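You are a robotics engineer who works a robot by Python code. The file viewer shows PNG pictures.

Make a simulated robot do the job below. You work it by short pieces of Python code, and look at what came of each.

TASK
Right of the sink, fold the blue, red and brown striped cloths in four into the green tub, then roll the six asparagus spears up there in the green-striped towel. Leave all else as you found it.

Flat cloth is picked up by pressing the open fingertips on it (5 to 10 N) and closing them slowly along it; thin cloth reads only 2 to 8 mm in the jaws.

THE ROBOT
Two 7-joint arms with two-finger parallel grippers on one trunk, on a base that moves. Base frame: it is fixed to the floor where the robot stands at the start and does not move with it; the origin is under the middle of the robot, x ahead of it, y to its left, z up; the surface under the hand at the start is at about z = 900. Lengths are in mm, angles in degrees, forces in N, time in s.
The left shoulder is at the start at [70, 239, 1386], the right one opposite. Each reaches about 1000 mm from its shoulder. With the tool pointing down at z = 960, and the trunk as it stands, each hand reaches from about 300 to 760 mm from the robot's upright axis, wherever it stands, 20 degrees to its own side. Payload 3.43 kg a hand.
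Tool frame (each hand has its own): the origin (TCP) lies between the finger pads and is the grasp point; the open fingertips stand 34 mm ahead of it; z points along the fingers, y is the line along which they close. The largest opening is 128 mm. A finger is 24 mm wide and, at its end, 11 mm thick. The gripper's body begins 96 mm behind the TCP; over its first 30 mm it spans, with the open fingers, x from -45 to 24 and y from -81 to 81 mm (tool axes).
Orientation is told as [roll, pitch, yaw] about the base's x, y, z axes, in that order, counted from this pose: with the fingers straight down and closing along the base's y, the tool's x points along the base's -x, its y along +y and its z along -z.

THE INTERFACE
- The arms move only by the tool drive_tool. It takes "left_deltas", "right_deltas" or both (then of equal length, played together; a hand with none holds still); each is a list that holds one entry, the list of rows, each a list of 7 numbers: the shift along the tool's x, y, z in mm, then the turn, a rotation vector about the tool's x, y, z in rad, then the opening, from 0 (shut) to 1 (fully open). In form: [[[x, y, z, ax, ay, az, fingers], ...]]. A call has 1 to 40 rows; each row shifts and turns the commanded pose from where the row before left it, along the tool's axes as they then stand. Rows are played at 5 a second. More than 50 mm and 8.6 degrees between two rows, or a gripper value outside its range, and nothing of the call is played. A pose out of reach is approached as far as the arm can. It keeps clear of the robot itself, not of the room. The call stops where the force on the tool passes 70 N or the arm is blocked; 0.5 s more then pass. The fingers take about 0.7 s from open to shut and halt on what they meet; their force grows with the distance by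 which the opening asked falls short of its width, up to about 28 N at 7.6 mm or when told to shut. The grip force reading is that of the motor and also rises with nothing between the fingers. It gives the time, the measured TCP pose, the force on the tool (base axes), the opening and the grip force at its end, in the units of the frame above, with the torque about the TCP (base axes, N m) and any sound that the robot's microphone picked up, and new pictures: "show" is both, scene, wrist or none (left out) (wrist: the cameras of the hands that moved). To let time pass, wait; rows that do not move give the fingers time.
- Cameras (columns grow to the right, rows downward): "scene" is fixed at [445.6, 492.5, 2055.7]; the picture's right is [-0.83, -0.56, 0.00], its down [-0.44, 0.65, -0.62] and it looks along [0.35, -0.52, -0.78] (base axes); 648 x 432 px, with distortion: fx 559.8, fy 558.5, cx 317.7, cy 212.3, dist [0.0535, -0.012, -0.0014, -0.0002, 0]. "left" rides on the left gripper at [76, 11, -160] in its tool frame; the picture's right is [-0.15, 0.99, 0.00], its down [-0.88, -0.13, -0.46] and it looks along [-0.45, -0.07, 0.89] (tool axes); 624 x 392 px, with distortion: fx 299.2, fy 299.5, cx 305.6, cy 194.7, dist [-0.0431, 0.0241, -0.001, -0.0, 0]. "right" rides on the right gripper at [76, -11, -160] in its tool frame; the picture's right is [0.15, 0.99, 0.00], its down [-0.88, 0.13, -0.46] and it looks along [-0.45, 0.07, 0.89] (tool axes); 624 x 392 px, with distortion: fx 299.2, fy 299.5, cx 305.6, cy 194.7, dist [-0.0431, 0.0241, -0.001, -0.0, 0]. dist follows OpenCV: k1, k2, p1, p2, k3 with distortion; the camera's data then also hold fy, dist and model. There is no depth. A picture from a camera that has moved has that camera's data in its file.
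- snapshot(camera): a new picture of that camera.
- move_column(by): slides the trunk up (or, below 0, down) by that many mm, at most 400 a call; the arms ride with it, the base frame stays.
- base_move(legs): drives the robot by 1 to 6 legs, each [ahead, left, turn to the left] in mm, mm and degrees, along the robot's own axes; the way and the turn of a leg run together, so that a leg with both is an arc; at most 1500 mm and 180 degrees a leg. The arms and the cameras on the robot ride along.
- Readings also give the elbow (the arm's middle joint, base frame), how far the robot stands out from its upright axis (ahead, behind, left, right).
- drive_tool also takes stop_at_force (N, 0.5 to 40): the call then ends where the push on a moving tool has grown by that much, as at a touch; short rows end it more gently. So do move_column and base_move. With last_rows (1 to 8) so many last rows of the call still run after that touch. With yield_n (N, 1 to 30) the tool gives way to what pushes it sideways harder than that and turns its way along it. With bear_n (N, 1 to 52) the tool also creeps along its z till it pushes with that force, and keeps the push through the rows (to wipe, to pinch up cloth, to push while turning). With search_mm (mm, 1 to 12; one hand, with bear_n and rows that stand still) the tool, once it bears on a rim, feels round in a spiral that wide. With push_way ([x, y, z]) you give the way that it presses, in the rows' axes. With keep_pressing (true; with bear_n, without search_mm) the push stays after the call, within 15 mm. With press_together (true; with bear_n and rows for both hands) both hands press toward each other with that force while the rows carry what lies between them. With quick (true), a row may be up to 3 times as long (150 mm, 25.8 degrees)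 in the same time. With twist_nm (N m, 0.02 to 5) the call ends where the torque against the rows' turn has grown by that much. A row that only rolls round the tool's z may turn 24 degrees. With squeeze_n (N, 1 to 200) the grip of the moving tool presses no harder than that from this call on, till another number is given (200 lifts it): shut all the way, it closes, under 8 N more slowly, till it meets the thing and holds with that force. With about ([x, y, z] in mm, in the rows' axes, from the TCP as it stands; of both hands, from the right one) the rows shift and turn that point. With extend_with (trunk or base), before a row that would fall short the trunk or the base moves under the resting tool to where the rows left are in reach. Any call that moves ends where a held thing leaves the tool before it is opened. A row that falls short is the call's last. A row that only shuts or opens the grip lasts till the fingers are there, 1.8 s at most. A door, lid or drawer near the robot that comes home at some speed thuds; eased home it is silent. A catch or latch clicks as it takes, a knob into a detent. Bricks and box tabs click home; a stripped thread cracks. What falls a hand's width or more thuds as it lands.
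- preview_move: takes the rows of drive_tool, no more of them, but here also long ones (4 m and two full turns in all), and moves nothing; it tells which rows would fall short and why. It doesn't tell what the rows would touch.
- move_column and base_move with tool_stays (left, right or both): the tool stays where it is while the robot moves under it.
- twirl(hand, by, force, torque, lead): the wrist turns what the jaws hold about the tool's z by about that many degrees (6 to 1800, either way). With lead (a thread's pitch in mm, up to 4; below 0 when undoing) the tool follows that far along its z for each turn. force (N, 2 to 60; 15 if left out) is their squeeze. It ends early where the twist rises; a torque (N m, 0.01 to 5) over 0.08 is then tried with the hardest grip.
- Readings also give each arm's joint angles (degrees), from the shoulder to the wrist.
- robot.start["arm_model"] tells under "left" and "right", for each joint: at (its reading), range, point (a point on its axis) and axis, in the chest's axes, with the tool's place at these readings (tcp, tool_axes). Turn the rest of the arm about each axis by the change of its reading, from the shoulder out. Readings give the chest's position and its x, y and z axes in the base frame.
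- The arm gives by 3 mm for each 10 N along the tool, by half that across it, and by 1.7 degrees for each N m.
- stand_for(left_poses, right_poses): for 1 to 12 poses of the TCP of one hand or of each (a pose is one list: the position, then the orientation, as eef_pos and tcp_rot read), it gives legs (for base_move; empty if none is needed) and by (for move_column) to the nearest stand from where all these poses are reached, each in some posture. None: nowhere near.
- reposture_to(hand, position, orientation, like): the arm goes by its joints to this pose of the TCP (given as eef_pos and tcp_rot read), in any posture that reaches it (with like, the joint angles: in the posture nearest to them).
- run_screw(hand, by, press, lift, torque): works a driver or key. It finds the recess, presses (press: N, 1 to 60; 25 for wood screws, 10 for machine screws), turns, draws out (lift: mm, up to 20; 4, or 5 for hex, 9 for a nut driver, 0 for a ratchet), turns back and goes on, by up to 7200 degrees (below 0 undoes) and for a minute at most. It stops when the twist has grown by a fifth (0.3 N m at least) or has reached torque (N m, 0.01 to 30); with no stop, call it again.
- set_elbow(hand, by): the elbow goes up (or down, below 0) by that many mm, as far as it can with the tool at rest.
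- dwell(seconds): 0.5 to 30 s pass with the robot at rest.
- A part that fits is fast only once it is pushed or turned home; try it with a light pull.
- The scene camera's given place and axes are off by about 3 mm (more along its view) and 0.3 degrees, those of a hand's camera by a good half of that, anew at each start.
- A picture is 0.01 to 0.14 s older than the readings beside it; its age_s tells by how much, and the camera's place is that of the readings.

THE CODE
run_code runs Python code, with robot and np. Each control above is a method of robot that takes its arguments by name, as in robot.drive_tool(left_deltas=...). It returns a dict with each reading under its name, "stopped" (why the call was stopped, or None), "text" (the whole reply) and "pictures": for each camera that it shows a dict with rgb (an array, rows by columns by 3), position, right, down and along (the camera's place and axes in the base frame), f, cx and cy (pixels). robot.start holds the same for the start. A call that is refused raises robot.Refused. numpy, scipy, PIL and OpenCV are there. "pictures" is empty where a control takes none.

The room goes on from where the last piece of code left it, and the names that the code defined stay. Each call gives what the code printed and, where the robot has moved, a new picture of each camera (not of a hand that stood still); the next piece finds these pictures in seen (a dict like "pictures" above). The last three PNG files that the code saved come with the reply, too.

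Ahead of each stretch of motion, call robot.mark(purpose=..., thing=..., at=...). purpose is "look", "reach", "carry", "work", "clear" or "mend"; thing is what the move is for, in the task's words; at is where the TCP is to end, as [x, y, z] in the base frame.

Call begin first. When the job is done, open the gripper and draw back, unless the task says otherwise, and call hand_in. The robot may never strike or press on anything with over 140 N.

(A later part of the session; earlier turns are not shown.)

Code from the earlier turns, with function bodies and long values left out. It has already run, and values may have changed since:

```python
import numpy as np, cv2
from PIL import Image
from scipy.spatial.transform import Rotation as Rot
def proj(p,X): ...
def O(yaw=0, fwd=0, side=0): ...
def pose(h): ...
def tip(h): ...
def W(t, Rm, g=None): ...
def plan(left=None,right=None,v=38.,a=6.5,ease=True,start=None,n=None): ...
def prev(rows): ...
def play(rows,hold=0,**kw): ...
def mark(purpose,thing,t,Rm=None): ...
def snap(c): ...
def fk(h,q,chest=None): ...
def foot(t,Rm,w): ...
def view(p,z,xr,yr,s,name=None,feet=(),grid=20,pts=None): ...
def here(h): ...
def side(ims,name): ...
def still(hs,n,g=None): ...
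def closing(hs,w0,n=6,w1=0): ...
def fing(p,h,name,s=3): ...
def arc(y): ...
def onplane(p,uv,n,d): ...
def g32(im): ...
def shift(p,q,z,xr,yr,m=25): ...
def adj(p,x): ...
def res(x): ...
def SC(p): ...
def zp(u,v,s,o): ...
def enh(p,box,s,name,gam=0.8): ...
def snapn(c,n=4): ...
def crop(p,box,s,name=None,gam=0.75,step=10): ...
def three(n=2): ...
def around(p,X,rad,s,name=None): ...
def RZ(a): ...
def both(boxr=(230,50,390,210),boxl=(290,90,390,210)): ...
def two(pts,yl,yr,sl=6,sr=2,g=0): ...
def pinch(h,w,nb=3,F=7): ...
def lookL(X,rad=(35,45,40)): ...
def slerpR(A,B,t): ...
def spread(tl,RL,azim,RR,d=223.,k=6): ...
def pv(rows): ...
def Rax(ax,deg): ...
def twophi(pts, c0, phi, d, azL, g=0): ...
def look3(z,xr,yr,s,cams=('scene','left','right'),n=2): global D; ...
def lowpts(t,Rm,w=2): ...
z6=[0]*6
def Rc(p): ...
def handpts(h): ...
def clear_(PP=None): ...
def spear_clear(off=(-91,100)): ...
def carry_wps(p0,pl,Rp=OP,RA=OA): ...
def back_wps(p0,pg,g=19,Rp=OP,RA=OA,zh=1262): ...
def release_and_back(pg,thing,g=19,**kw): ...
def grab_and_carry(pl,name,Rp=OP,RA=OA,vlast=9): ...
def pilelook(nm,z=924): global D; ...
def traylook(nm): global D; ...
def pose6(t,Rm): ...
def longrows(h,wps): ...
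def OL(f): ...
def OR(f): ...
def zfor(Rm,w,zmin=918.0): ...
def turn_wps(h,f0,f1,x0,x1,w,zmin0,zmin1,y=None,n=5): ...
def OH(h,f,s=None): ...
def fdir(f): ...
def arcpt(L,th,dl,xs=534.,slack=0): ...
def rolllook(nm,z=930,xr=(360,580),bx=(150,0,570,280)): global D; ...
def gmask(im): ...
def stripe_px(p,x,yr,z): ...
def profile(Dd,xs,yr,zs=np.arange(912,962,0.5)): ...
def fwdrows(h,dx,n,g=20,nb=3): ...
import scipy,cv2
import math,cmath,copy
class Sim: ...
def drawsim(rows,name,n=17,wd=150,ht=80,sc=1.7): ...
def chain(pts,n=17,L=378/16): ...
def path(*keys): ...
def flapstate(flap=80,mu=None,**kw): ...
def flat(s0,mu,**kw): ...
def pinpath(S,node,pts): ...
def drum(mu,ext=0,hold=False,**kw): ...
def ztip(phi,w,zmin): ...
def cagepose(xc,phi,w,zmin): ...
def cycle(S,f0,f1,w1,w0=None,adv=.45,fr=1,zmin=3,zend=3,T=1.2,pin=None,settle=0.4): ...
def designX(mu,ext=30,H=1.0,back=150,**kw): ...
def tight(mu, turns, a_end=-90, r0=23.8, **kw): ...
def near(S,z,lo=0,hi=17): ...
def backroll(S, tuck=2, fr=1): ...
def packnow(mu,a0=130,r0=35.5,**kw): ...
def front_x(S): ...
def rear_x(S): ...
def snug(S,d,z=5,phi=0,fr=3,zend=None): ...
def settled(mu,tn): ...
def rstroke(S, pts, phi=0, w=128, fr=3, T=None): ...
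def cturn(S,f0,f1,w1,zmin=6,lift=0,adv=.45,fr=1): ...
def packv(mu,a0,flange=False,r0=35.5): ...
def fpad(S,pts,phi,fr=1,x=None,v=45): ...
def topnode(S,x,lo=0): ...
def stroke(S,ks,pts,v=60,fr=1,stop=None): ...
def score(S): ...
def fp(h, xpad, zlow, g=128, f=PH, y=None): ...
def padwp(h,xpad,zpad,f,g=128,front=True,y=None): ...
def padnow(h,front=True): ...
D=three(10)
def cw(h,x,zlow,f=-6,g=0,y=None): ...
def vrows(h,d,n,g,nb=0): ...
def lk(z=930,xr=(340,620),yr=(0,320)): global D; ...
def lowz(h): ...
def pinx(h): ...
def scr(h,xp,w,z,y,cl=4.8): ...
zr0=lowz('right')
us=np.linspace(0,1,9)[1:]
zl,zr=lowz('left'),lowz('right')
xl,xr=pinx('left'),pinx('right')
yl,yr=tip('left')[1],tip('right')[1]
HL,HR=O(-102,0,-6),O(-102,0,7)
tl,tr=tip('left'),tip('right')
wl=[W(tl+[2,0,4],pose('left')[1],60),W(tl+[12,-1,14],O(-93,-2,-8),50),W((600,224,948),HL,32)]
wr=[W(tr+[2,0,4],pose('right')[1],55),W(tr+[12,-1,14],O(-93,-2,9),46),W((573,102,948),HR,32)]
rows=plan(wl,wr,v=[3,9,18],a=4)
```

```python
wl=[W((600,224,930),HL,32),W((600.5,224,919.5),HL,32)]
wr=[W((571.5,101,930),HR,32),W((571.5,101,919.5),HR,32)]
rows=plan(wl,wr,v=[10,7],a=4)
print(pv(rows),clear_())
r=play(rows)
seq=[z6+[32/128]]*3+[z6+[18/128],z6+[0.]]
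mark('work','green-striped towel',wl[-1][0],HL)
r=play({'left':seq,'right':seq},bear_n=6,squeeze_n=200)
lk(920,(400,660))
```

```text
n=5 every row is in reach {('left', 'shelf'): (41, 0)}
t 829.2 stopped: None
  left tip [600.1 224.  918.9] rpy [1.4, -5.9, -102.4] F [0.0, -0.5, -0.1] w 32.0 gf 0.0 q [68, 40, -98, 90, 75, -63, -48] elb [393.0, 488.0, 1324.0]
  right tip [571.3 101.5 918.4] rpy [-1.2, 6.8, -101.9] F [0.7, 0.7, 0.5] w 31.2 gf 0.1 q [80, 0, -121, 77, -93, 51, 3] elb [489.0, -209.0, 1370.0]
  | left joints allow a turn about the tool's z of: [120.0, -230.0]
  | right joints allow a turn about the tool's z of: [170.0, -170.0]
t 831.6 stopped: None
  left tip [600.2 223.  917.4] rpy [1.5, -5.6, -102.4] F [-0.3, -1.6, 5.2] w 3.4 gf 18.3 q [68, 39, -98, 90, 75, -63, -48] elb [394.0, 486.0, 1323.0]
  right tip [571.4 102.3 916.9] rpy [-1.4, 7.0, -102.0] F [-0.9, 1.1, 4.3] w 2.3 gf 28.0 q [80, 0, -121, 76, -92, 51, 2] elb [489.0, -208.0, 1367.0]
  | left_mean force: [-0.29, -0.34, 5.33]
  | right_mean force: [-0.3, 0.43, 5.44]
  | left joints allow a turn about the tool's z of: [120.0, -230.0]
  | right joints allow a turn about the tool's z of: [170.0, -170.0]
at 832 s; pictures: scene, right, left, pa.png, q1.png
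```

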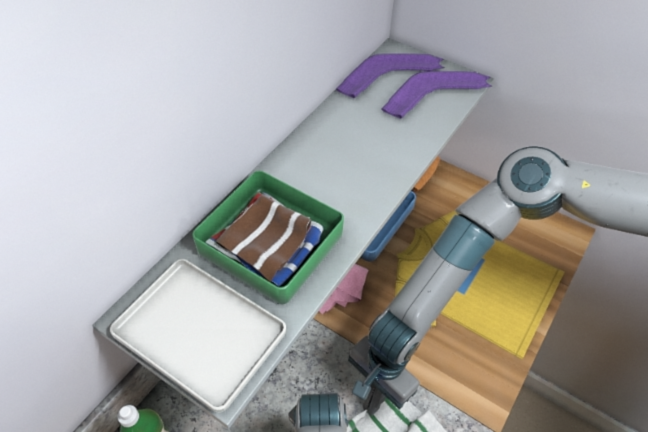

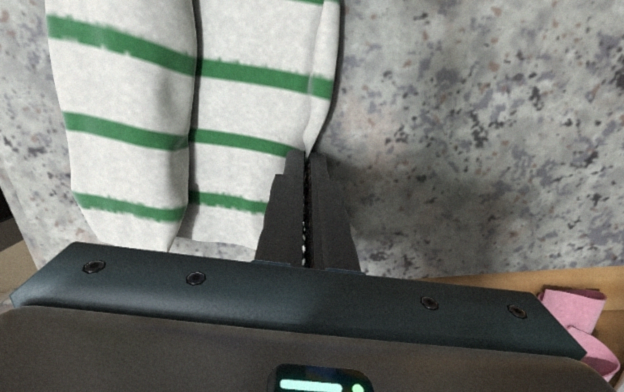

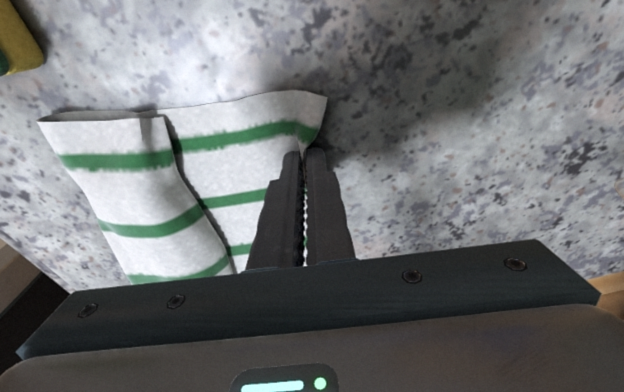

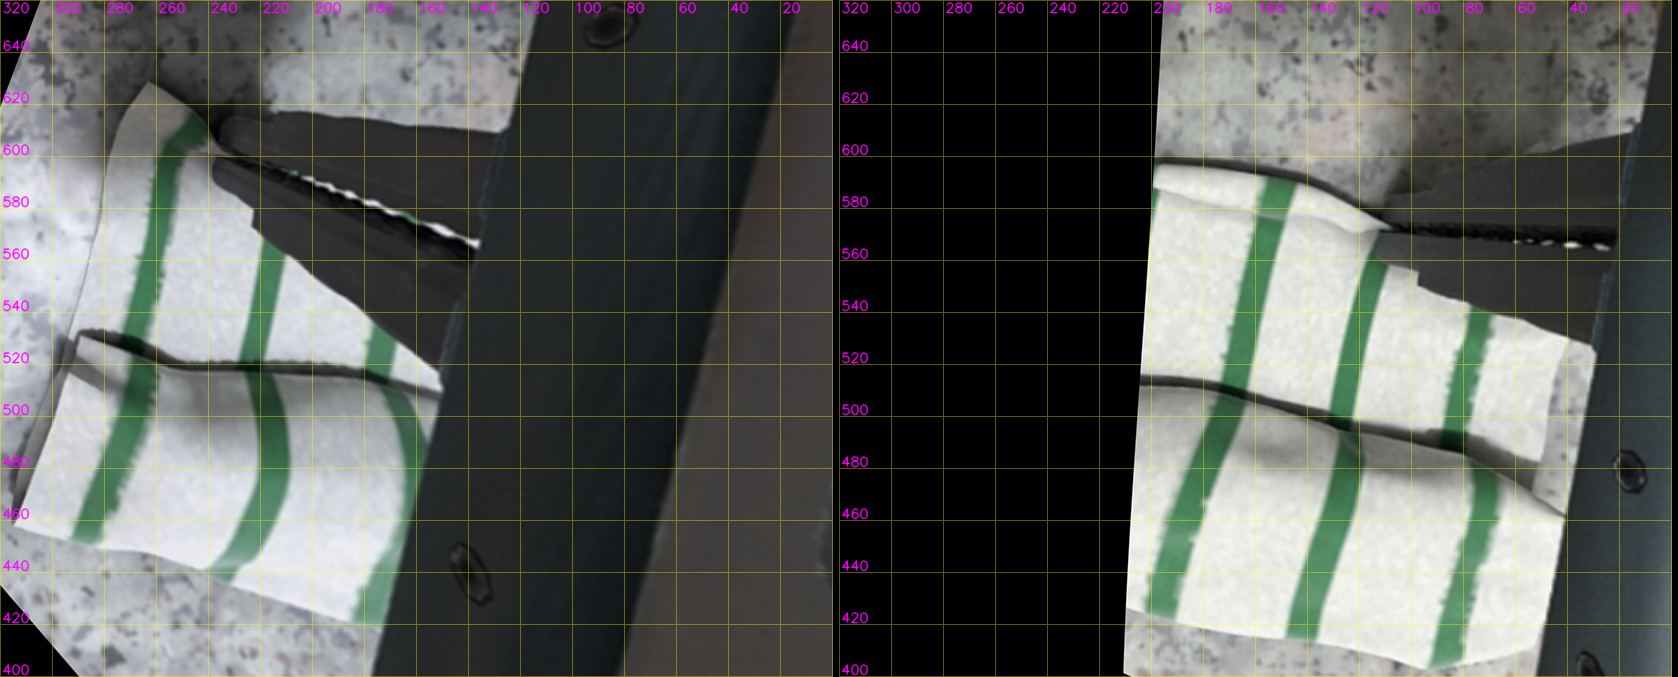

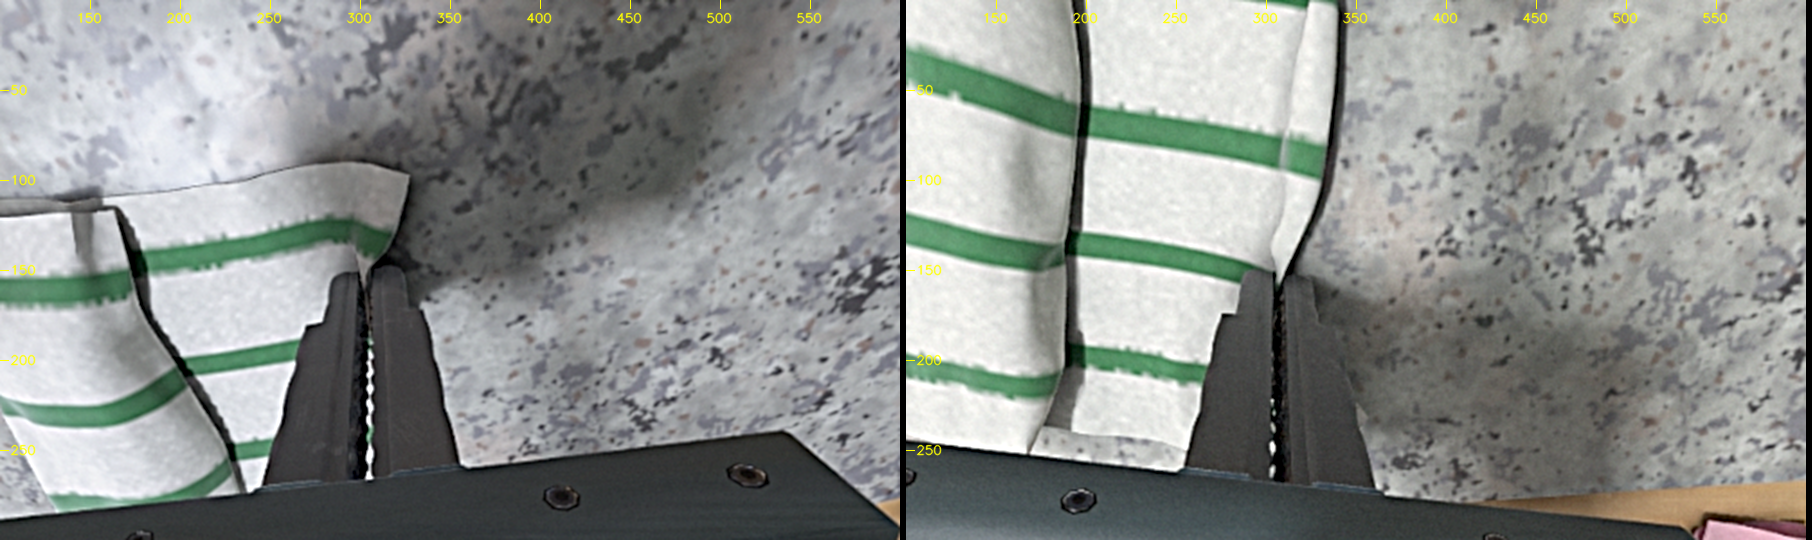

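```python
T0={h:tip(h) for h in('left','right')};dv=np.array([math.cos(math.radians(-12)),math.sin(math.radians(-12)),0])
def HO(h,f): return Rot.from_euler('z',-12,degrees=True).as_matrix()@O(-90,f,-6 if h=='left' else 7)
def sw(h,s,z,f,g=None,dy=0): 
    t=T0[h]+dv*s;return W((t[0],t[1]+dy,z),HO(h,f),g)
arc=[(-5,944,0),(-22,972,1),(-52,996,3),(-90,1005,6),(-120,1001,9),(-146,984,12),(-159,963,15)]
wp={h:[sw(h,*a) for a in arc] for h in T0}
rows=plan(wp['left'],wp['right'],v=17,a=4)
print(pv(rows),clear_())
mark('work','green-striped towel',wp['left'][-1][0],wp['left'][-1][1])
r=play(rows)
lk(930,(360,600),(10,340))
```

```text
n=15 every row is in reach {('left', 'shelf'): (40, 2)}
t 835.1 stopped: None
  left tip [444.5 256.2 960.7] rpy [14.9, -6.2, -101.9] F [0.9, -0.8, -0.3] w 3.4 gf 18.1 q [61, 60, -101, 130, 42, -62, -20] elb [276.0, 597.0, 1338.0]
  right tip [415.9 135.  960.7] rpy [15.0, 7.1, -101.9] F [0.5, 1.6, 0.4] w 2.3 gf 27.9 q [82, -9, -123, 109, -126, 71, 54] elb [482.0, -145.0, 1380.0]
  | left joints allow a turn about the tool's z of: [180.0, -270.0]
  | right joints allow a turn about the tool's z of: [170.0, -240.0]
at 835 s; pictures: scene, right, left, pa.png, q1.png
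```

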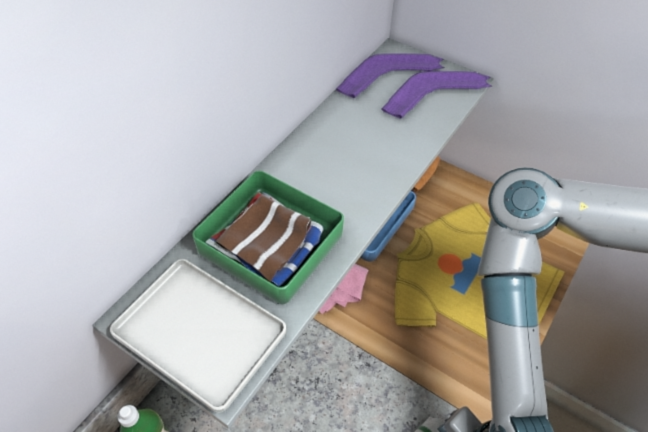

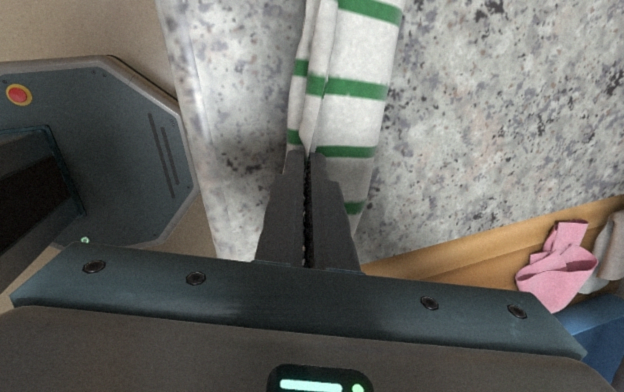

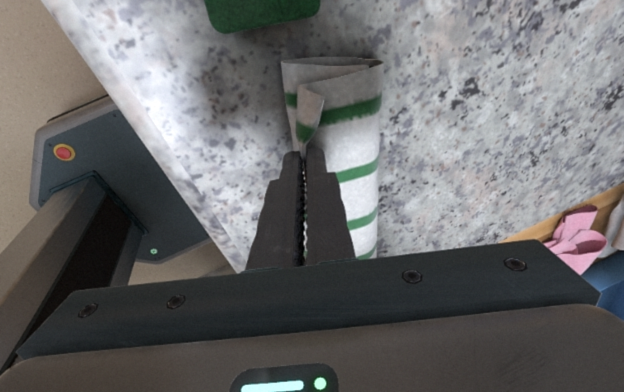

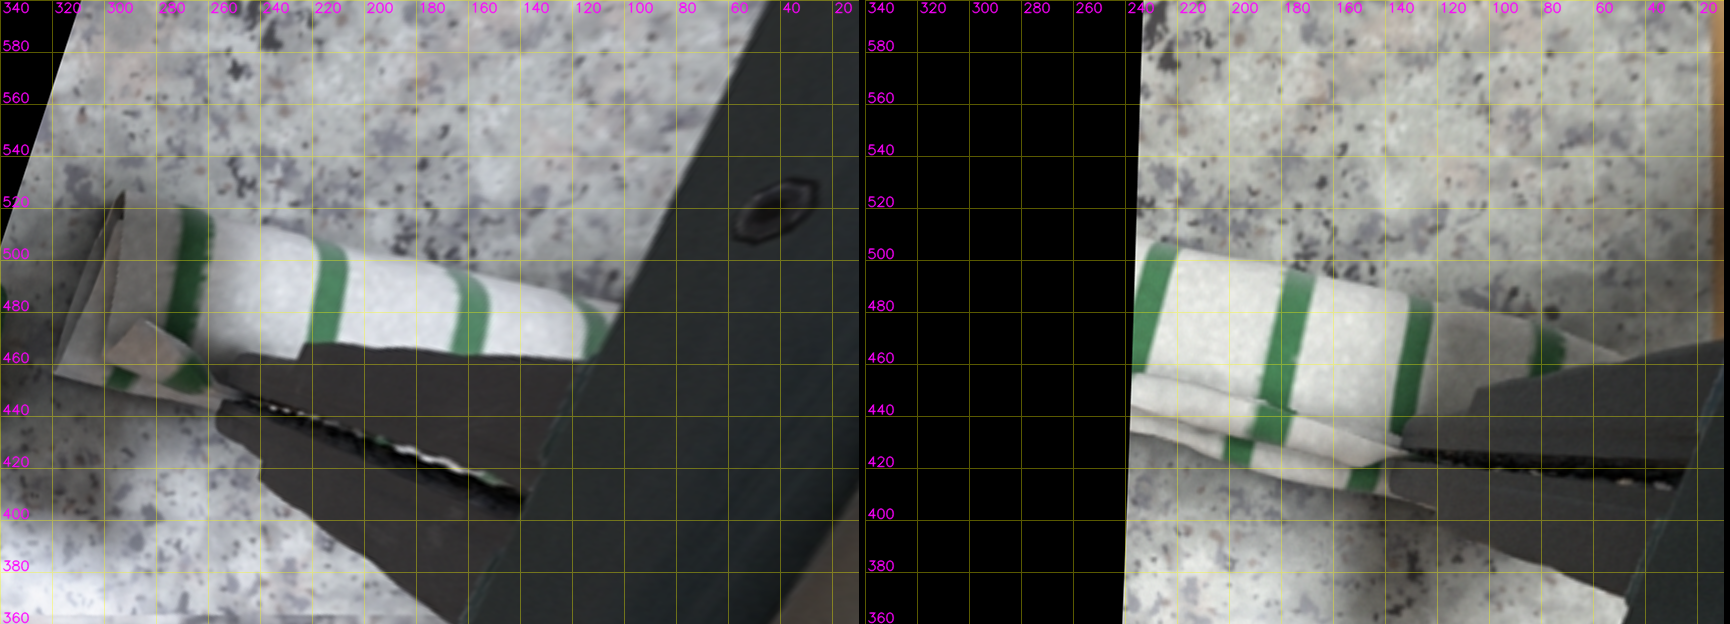

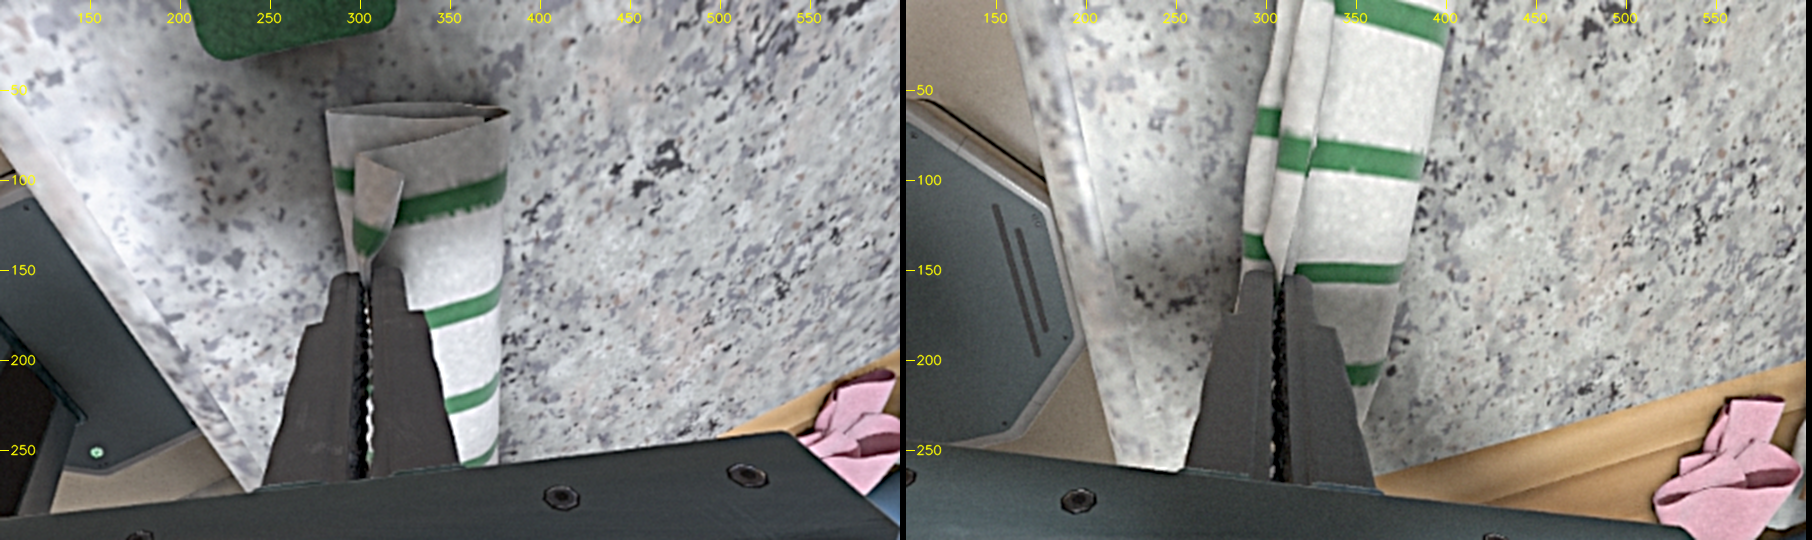

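```python
arc=[(-165,951,18,None),(-168,941,21,None)]
wp={h:[sw(h,*a) for a in arc] for h in T0}
rows=plan(wp['left'],wp['right'],v=8,a=3)
print(pv(rows),clear_())
mark('work','green-striped towel',wp['left'][-1][0],wp['left'][-1][1])
r=play(rows)
arc=[(-174,940,21,16),(-184,934,21,20),(-196,931,19,20),(-204,945,14,20),(-196,985,5,40)]
wp={h:[sw(h,*a) for a in arc] for h in T0}
rows=plan(wp['left'],wp['right'],v=[2.5,7,8,12,18],a=4)
print(pv(rows),clear_())
mark('clear','green-striped towel',wp['left'][-1][0],wp['left'][-1][1])
r=play(rows)
lk(930,(360,600),(10,340))
```

```text
n=5 every row is in reach {}
t 836.8 stopped: None
  left tip [435.8 257.6 941.1] rpy [20.8, -5.9, -102.0] F [0.6, -0.7, -0.4] w 3.4 gf 18.6 q [55, 62, -101, 131, 28, -59, -15] elb [255.0, 601.0, 1321.0]
  right tip [407.3 136.7 940.7] rpy [20.8, 6.8, -101.9] F [0.1, 2.1, 0.5] w 2.3 gf 27.7 q [76, -11, -124, 108, -133, 79, 57] elb [468.0, -130.0, 1342.0]
  | left joints allow a turn about the tool's z of: [190.0, -290.0]
  | right joints allow a turn about the tool's z of: [150.0, -240.0]
n=11 every row is in reach {}
t 840.3 stopped: None
  left tip [408.  264.4 984.5] rpy [5.2, -6.1, -101.9] F [0.2, -0.3, -0.9] w 40.0 gf 0.1 q [65, 61, -100, 132, 56, -68, -25] elb [280.0, 600.0, 1356.0]
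  right tip [379.7 143.4 984.1] rpy [5.4, 7.2, -102.2] F [-0.2, 1.2, -0.3] w 39.8 gf 0.1 q [78, -4, -114, 111, -120, 73, 46] elb [482.0, -178.0, 1355.0]
  | left joints allow a turn about the tool's z of: [160.0, -210.0]
  | right joints allow a turn about the tool's z of: [170.0, -240.0]
at 840 s; pictures: scene, right, left, pa.png, q1.png
```

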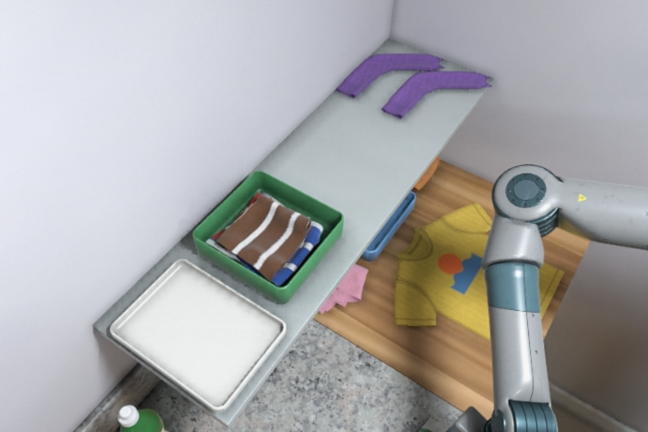

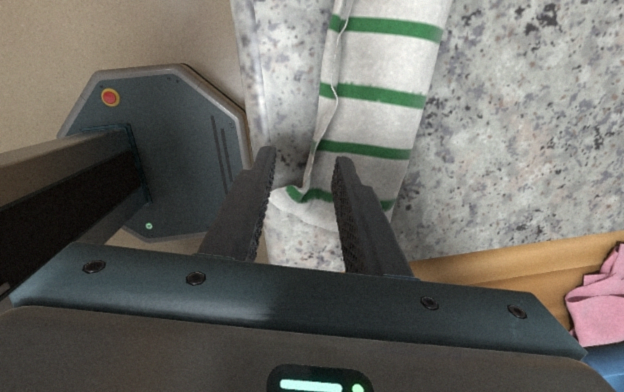

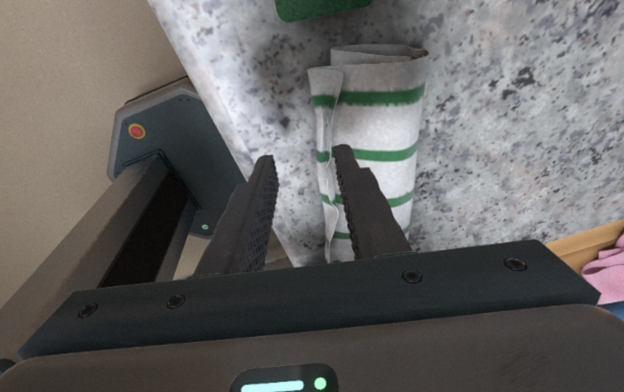

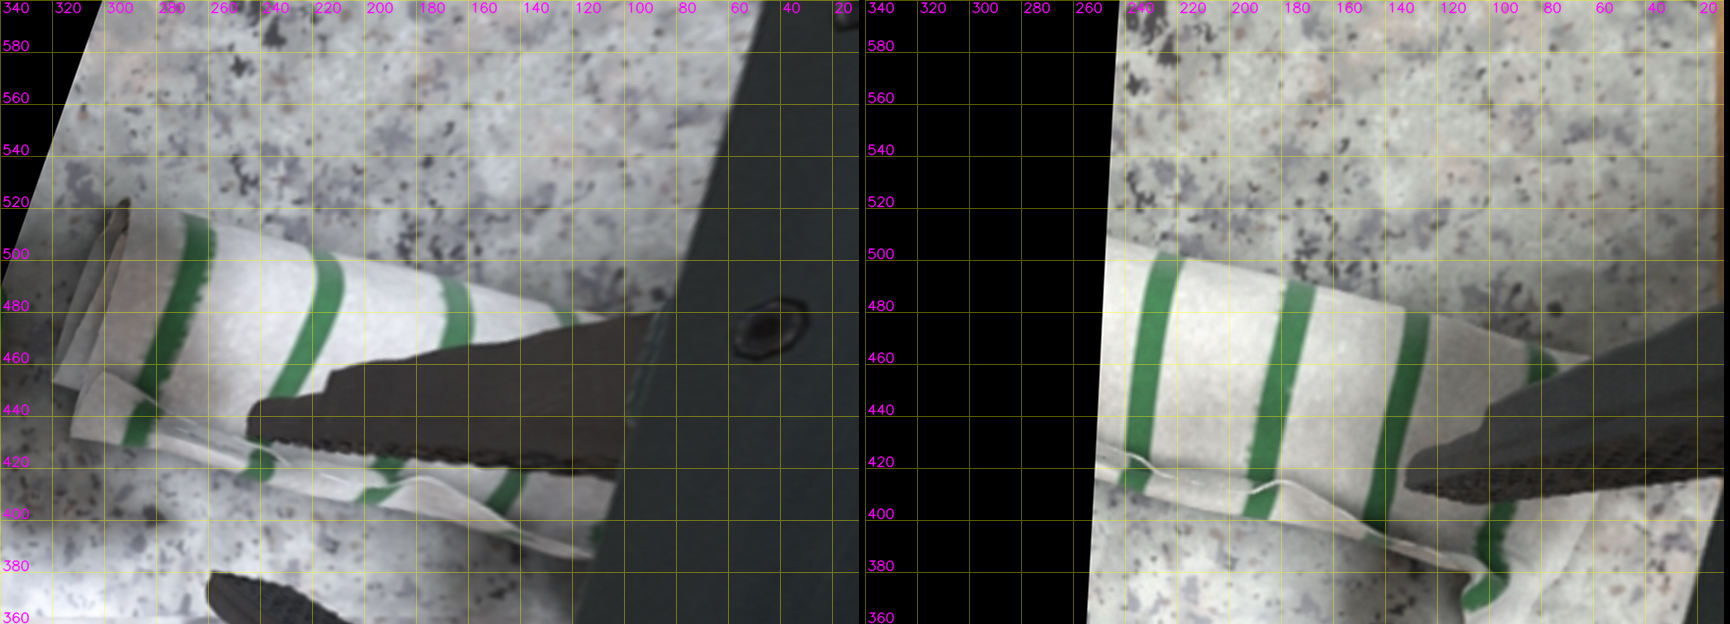

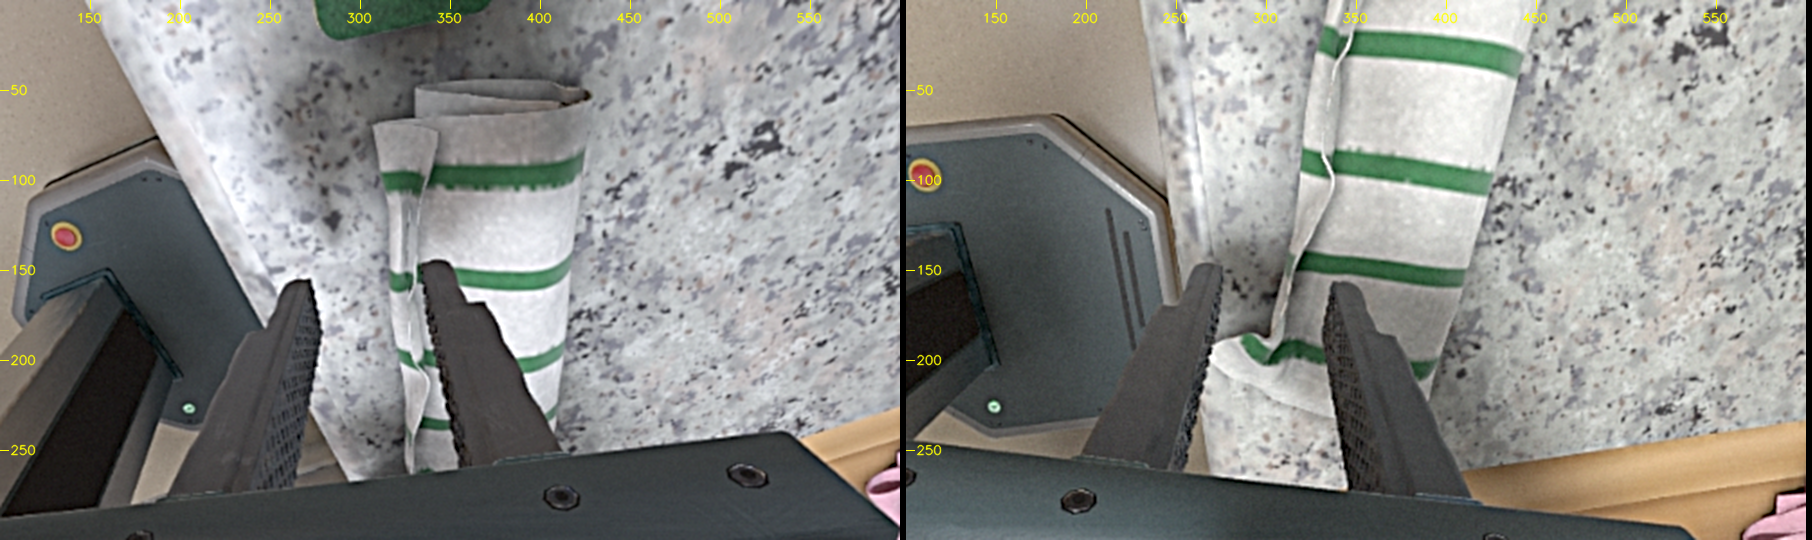

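```python
Rz=Rot.from_euler('z',-12,degrees=True).as_matrix()
best=None
for sd in (-58,-52,-46):
    Rv=Rz@O(-90,0,sd)
    wl=[W((450,296,992),Rz@O(-90,3,sd*0.5),90),W((488,322,980),Rv,120)]
    rows=plan(wl,None,v=25,a=5.5)
    cam=wl[-1][0]-Rv[:,2]*34+Rv@np.array([76,11,-160])
    print(sd,cam.round(),lowpts(wl[-1][0],Rv,120),pv(rows),clear_())
Image.fromarray(robot.start['pictures']['left']['rgb']).resize((1248,784)).save('st.png')
```

```text
-58 [ 541.  520. 1018.] (array([[ 593.,  425., 1029.],
       [ 434.,  459., 1029.]]), array([420., 343., 970.])) n=11 every row is in reach {}
-52 [ 540.  515. 1040.] (array([[ 592.,  420., 1041.],
       [ 433.,  453., 1041.]]), array([420., 344., 971.])) n=10 every row is in reach {}
-46 [ 539.  508. 1060.] (array([[ 590.,  413., 1053.],
       [ 432.,  447., 1053.]]), array([420., 345., 971.])) n=9 every row is in reach {}
at 840 s; pictures: scene, st.png
```

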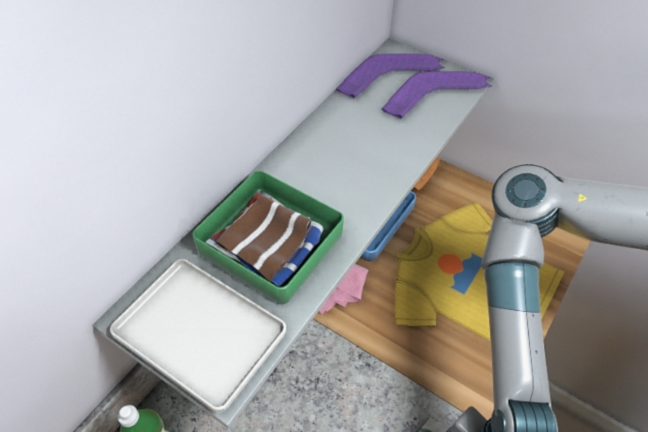

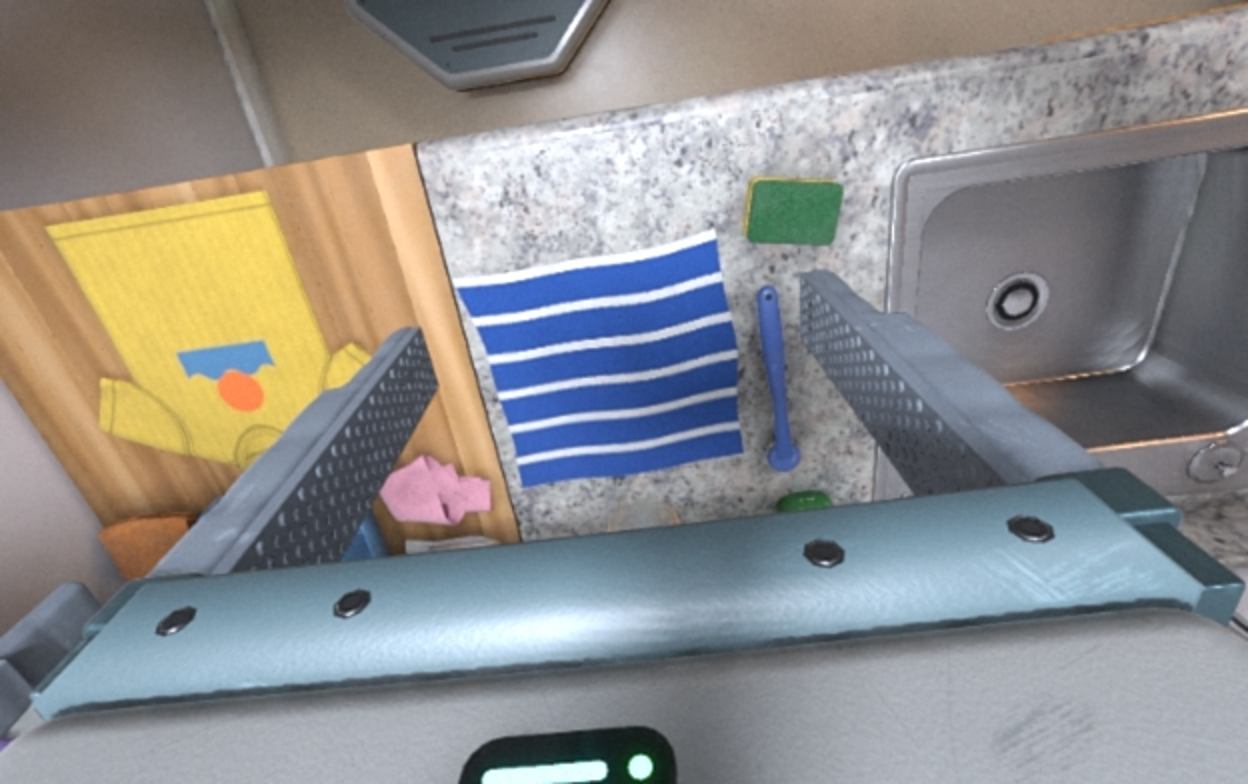

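```python
Rv=Rz@O(-90,0,-58)
wl=[W((450,296,992),Rz@O(-90,3,-29),90),W((486,320,978),Rv,120)]
rows=plan(wl,None,v=25,a=5.5)
mark('look','asparagus in the green-striped towel',wl[-1][0],Rv)
r=play(rows)
P=snapn('left',12)
uv=np.array(proj(P,np.array([[485,305,930.]]))).ravel();print(uv,P['position'])
u,v=int(uv[0]),int(uv[1])
crop(P,(max(u-90,0),max(v-55,0),u+90,v+55),8,'q1.png',step=25,gam=0.6)
```

```text
t 843.4 stopped: None
  left tip [486.7 319.8 978.3] rpy [0.5, -58.1, -102.5] F [2.2, -0.5, -2.3] w 120.9 gf 0.0 q [52, 61, -86, 76, 143, -68, -117] elb [256.0, 599.0, 1314.0]
  | left joints allow a turn about the tool's z of: [60.0, -300.0]
[300.97017257 107.15775998] [ 540.2  517.5 1015.7]
at 843 s; pictures: scene, left, q1.png
```

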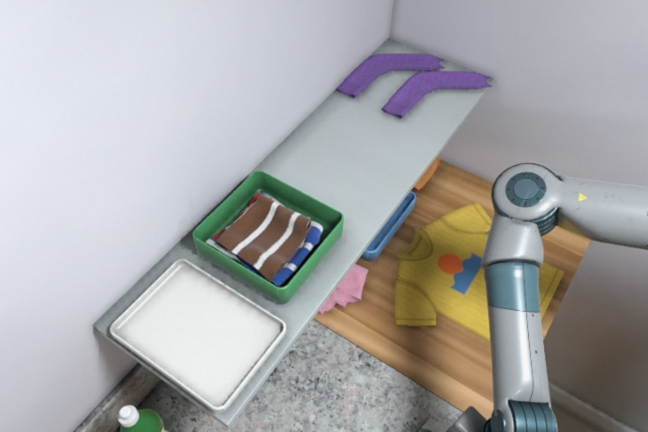

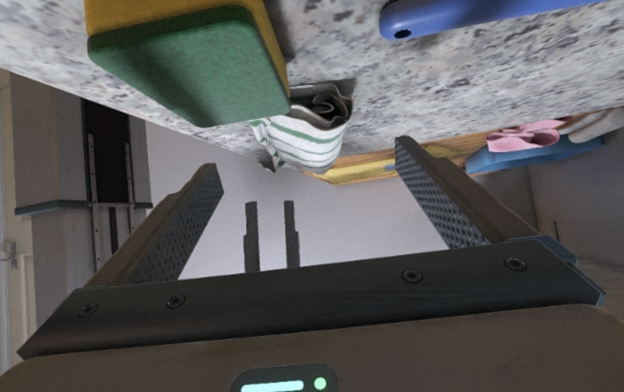

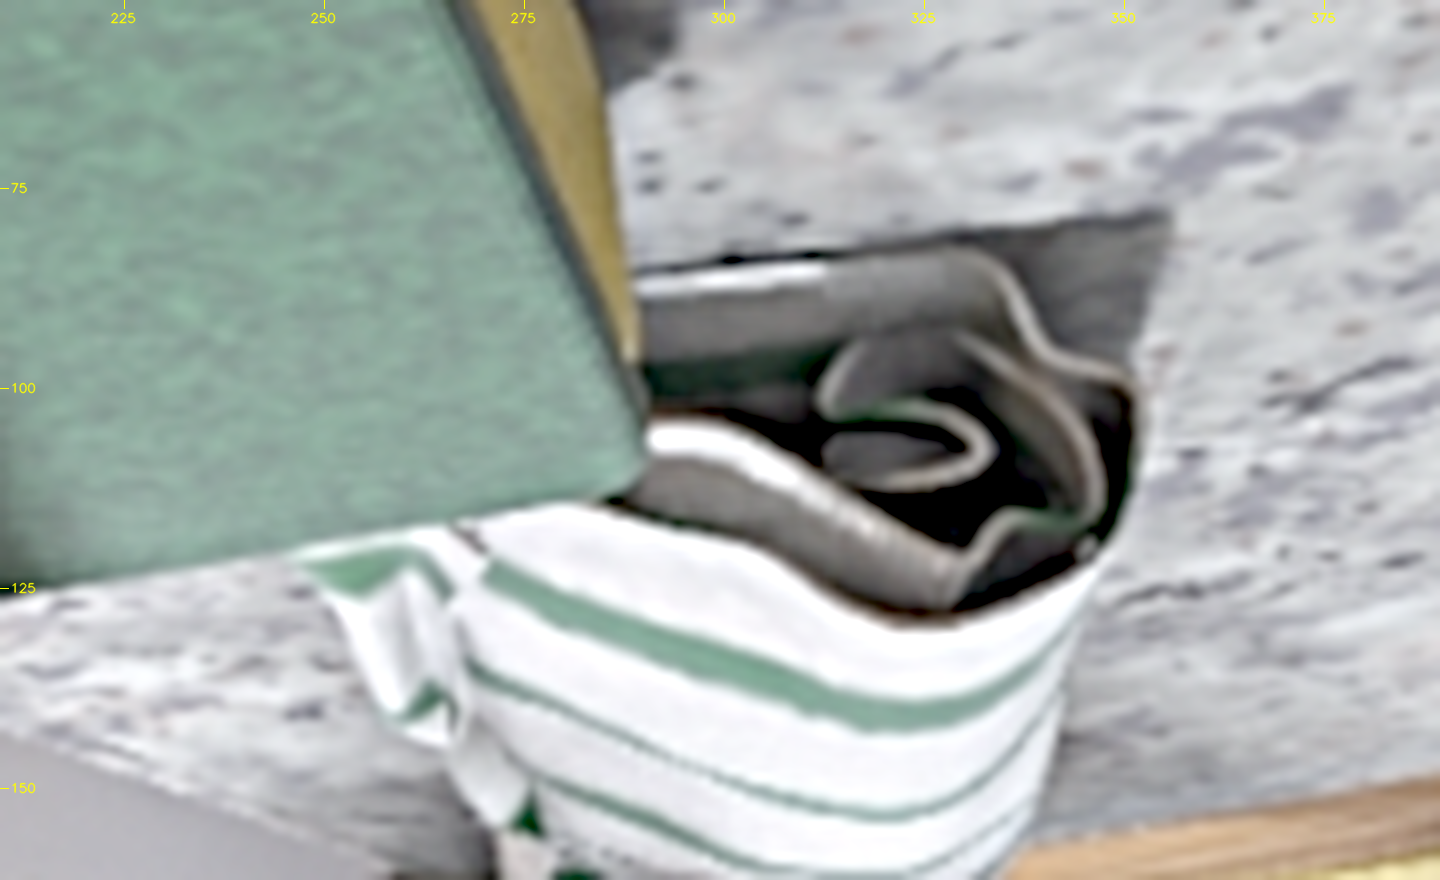

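```python
P=snapn('left',30)
def xsec(P,c,ax,sr=(-65,55),zr=(908,968),sc=12,gam=0.45,name=None):
    ss=np.arange(sr[0],sr[1],1/sc);zz=np.arange(zr[1],zr[0],-1/sc)
    S_,Z_=np.meshgrid(ss,zz);pts=np.stack([c[0]+ax[0]*S_,c[1]+ax[1]*S_,Z_],-1).reshape(-1,3)
    uv=np.array(proj(P,pts)).reshape(S_.shape+(2,)).astype(np.float32)
    im=cv2.remap(np.asarray(P['rgb']).astype(np.float32),uv[...,0],uv[...,1],cv2.INTER_CUBIC)
    im=(np.clip(im/230,0,1)**gam*255).astype(np.uint8)
    for s_ in range(-60,60,10):
        x=int((s_-sr[0])*sc);cv2.line(im,(x,0),(x,10),(255,0,255),1);cv2.putText(im,str(s_),(x-10,24),0,.5,(255,0,255),1)
    for z in range(910,970,10):
        y=int((zr[1]-z)*sc);cv2.line(im,(0,y),(10,y),(255,0,255),1);cv2.putText(im,str(z),(12,y+4),0,.5,(255,0,255),1)
    if name: Image.fromarray(im).save(name)
    return im
xsec(P,(487,305),dv,name='q1.png');print(np.asarray(P['rgb']).dtype)
```

```text
uint8
at 843 s; pictures: q1.png
```

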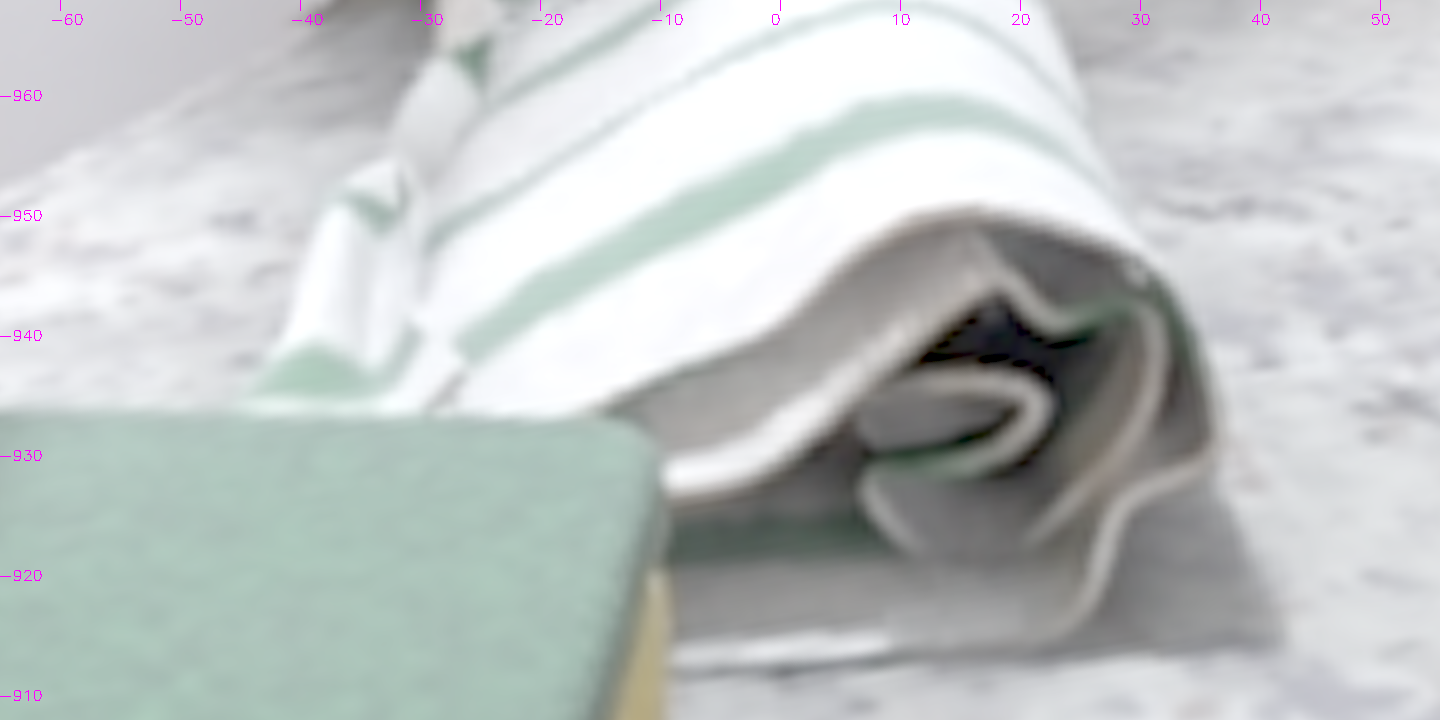

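```python
wl=[W((478,275,995),Rz@O(-90,0,-29),60),W((468,232,976),HO('left',0),22)]
wr=[W((415,130,988),HO('right',2),30),W((444,118,976),HO('right',0),22)]
rows=plan(wl,wr,v=25,a=5.5)
print(pv(rows),clear_())
mark('reach','green-striped towel roll',(468,232,946),HO('left',0))
r=play(rows)
lk(938,(360,600),(10,340))
print(profile(D,range(410,500,4),(165,212),np.arange(912,975,.5)))
```

```text
n=11 every row is in reach {}
t 846.4 stopped: None
  left tip [467.3 232.1 975.5] rpy [-0.2, -5.9, -101.8] F [0.7, -0.6, 0.0] w 22.1 gf 0.1 q [75, 50, -108, 119, 70, -65, -29] elb [355.0, 549.0, 1373.0]
  right tip [443.8 117.8 976. ] rpy [-0.1, 7.0, -102.2] F [0.5, 1.0, 0.2] w 22.9 gf 0.1 q [79, 2, -112, 104, -111, 65, 30] elb [489.0, -228.0, 1364.0]
  | left joints allow a turn about the tool's z of: [150.0, -210.0]
  | right joints allow a turn about the tool's z of: [180.0, -210.0]
[(438, 935.4, 183.4), (442, 938.0, 182.7), (446, 940.2, 181.9), (450, 942.0, 180.8), (454, 942.9, 179.8), (458, 944.0, 178.8), (462, 945.1, 177.9), (466, 943.1, 177.0)]
at 846 s; pictures: scene, right, left, pa.png, q1.png
```

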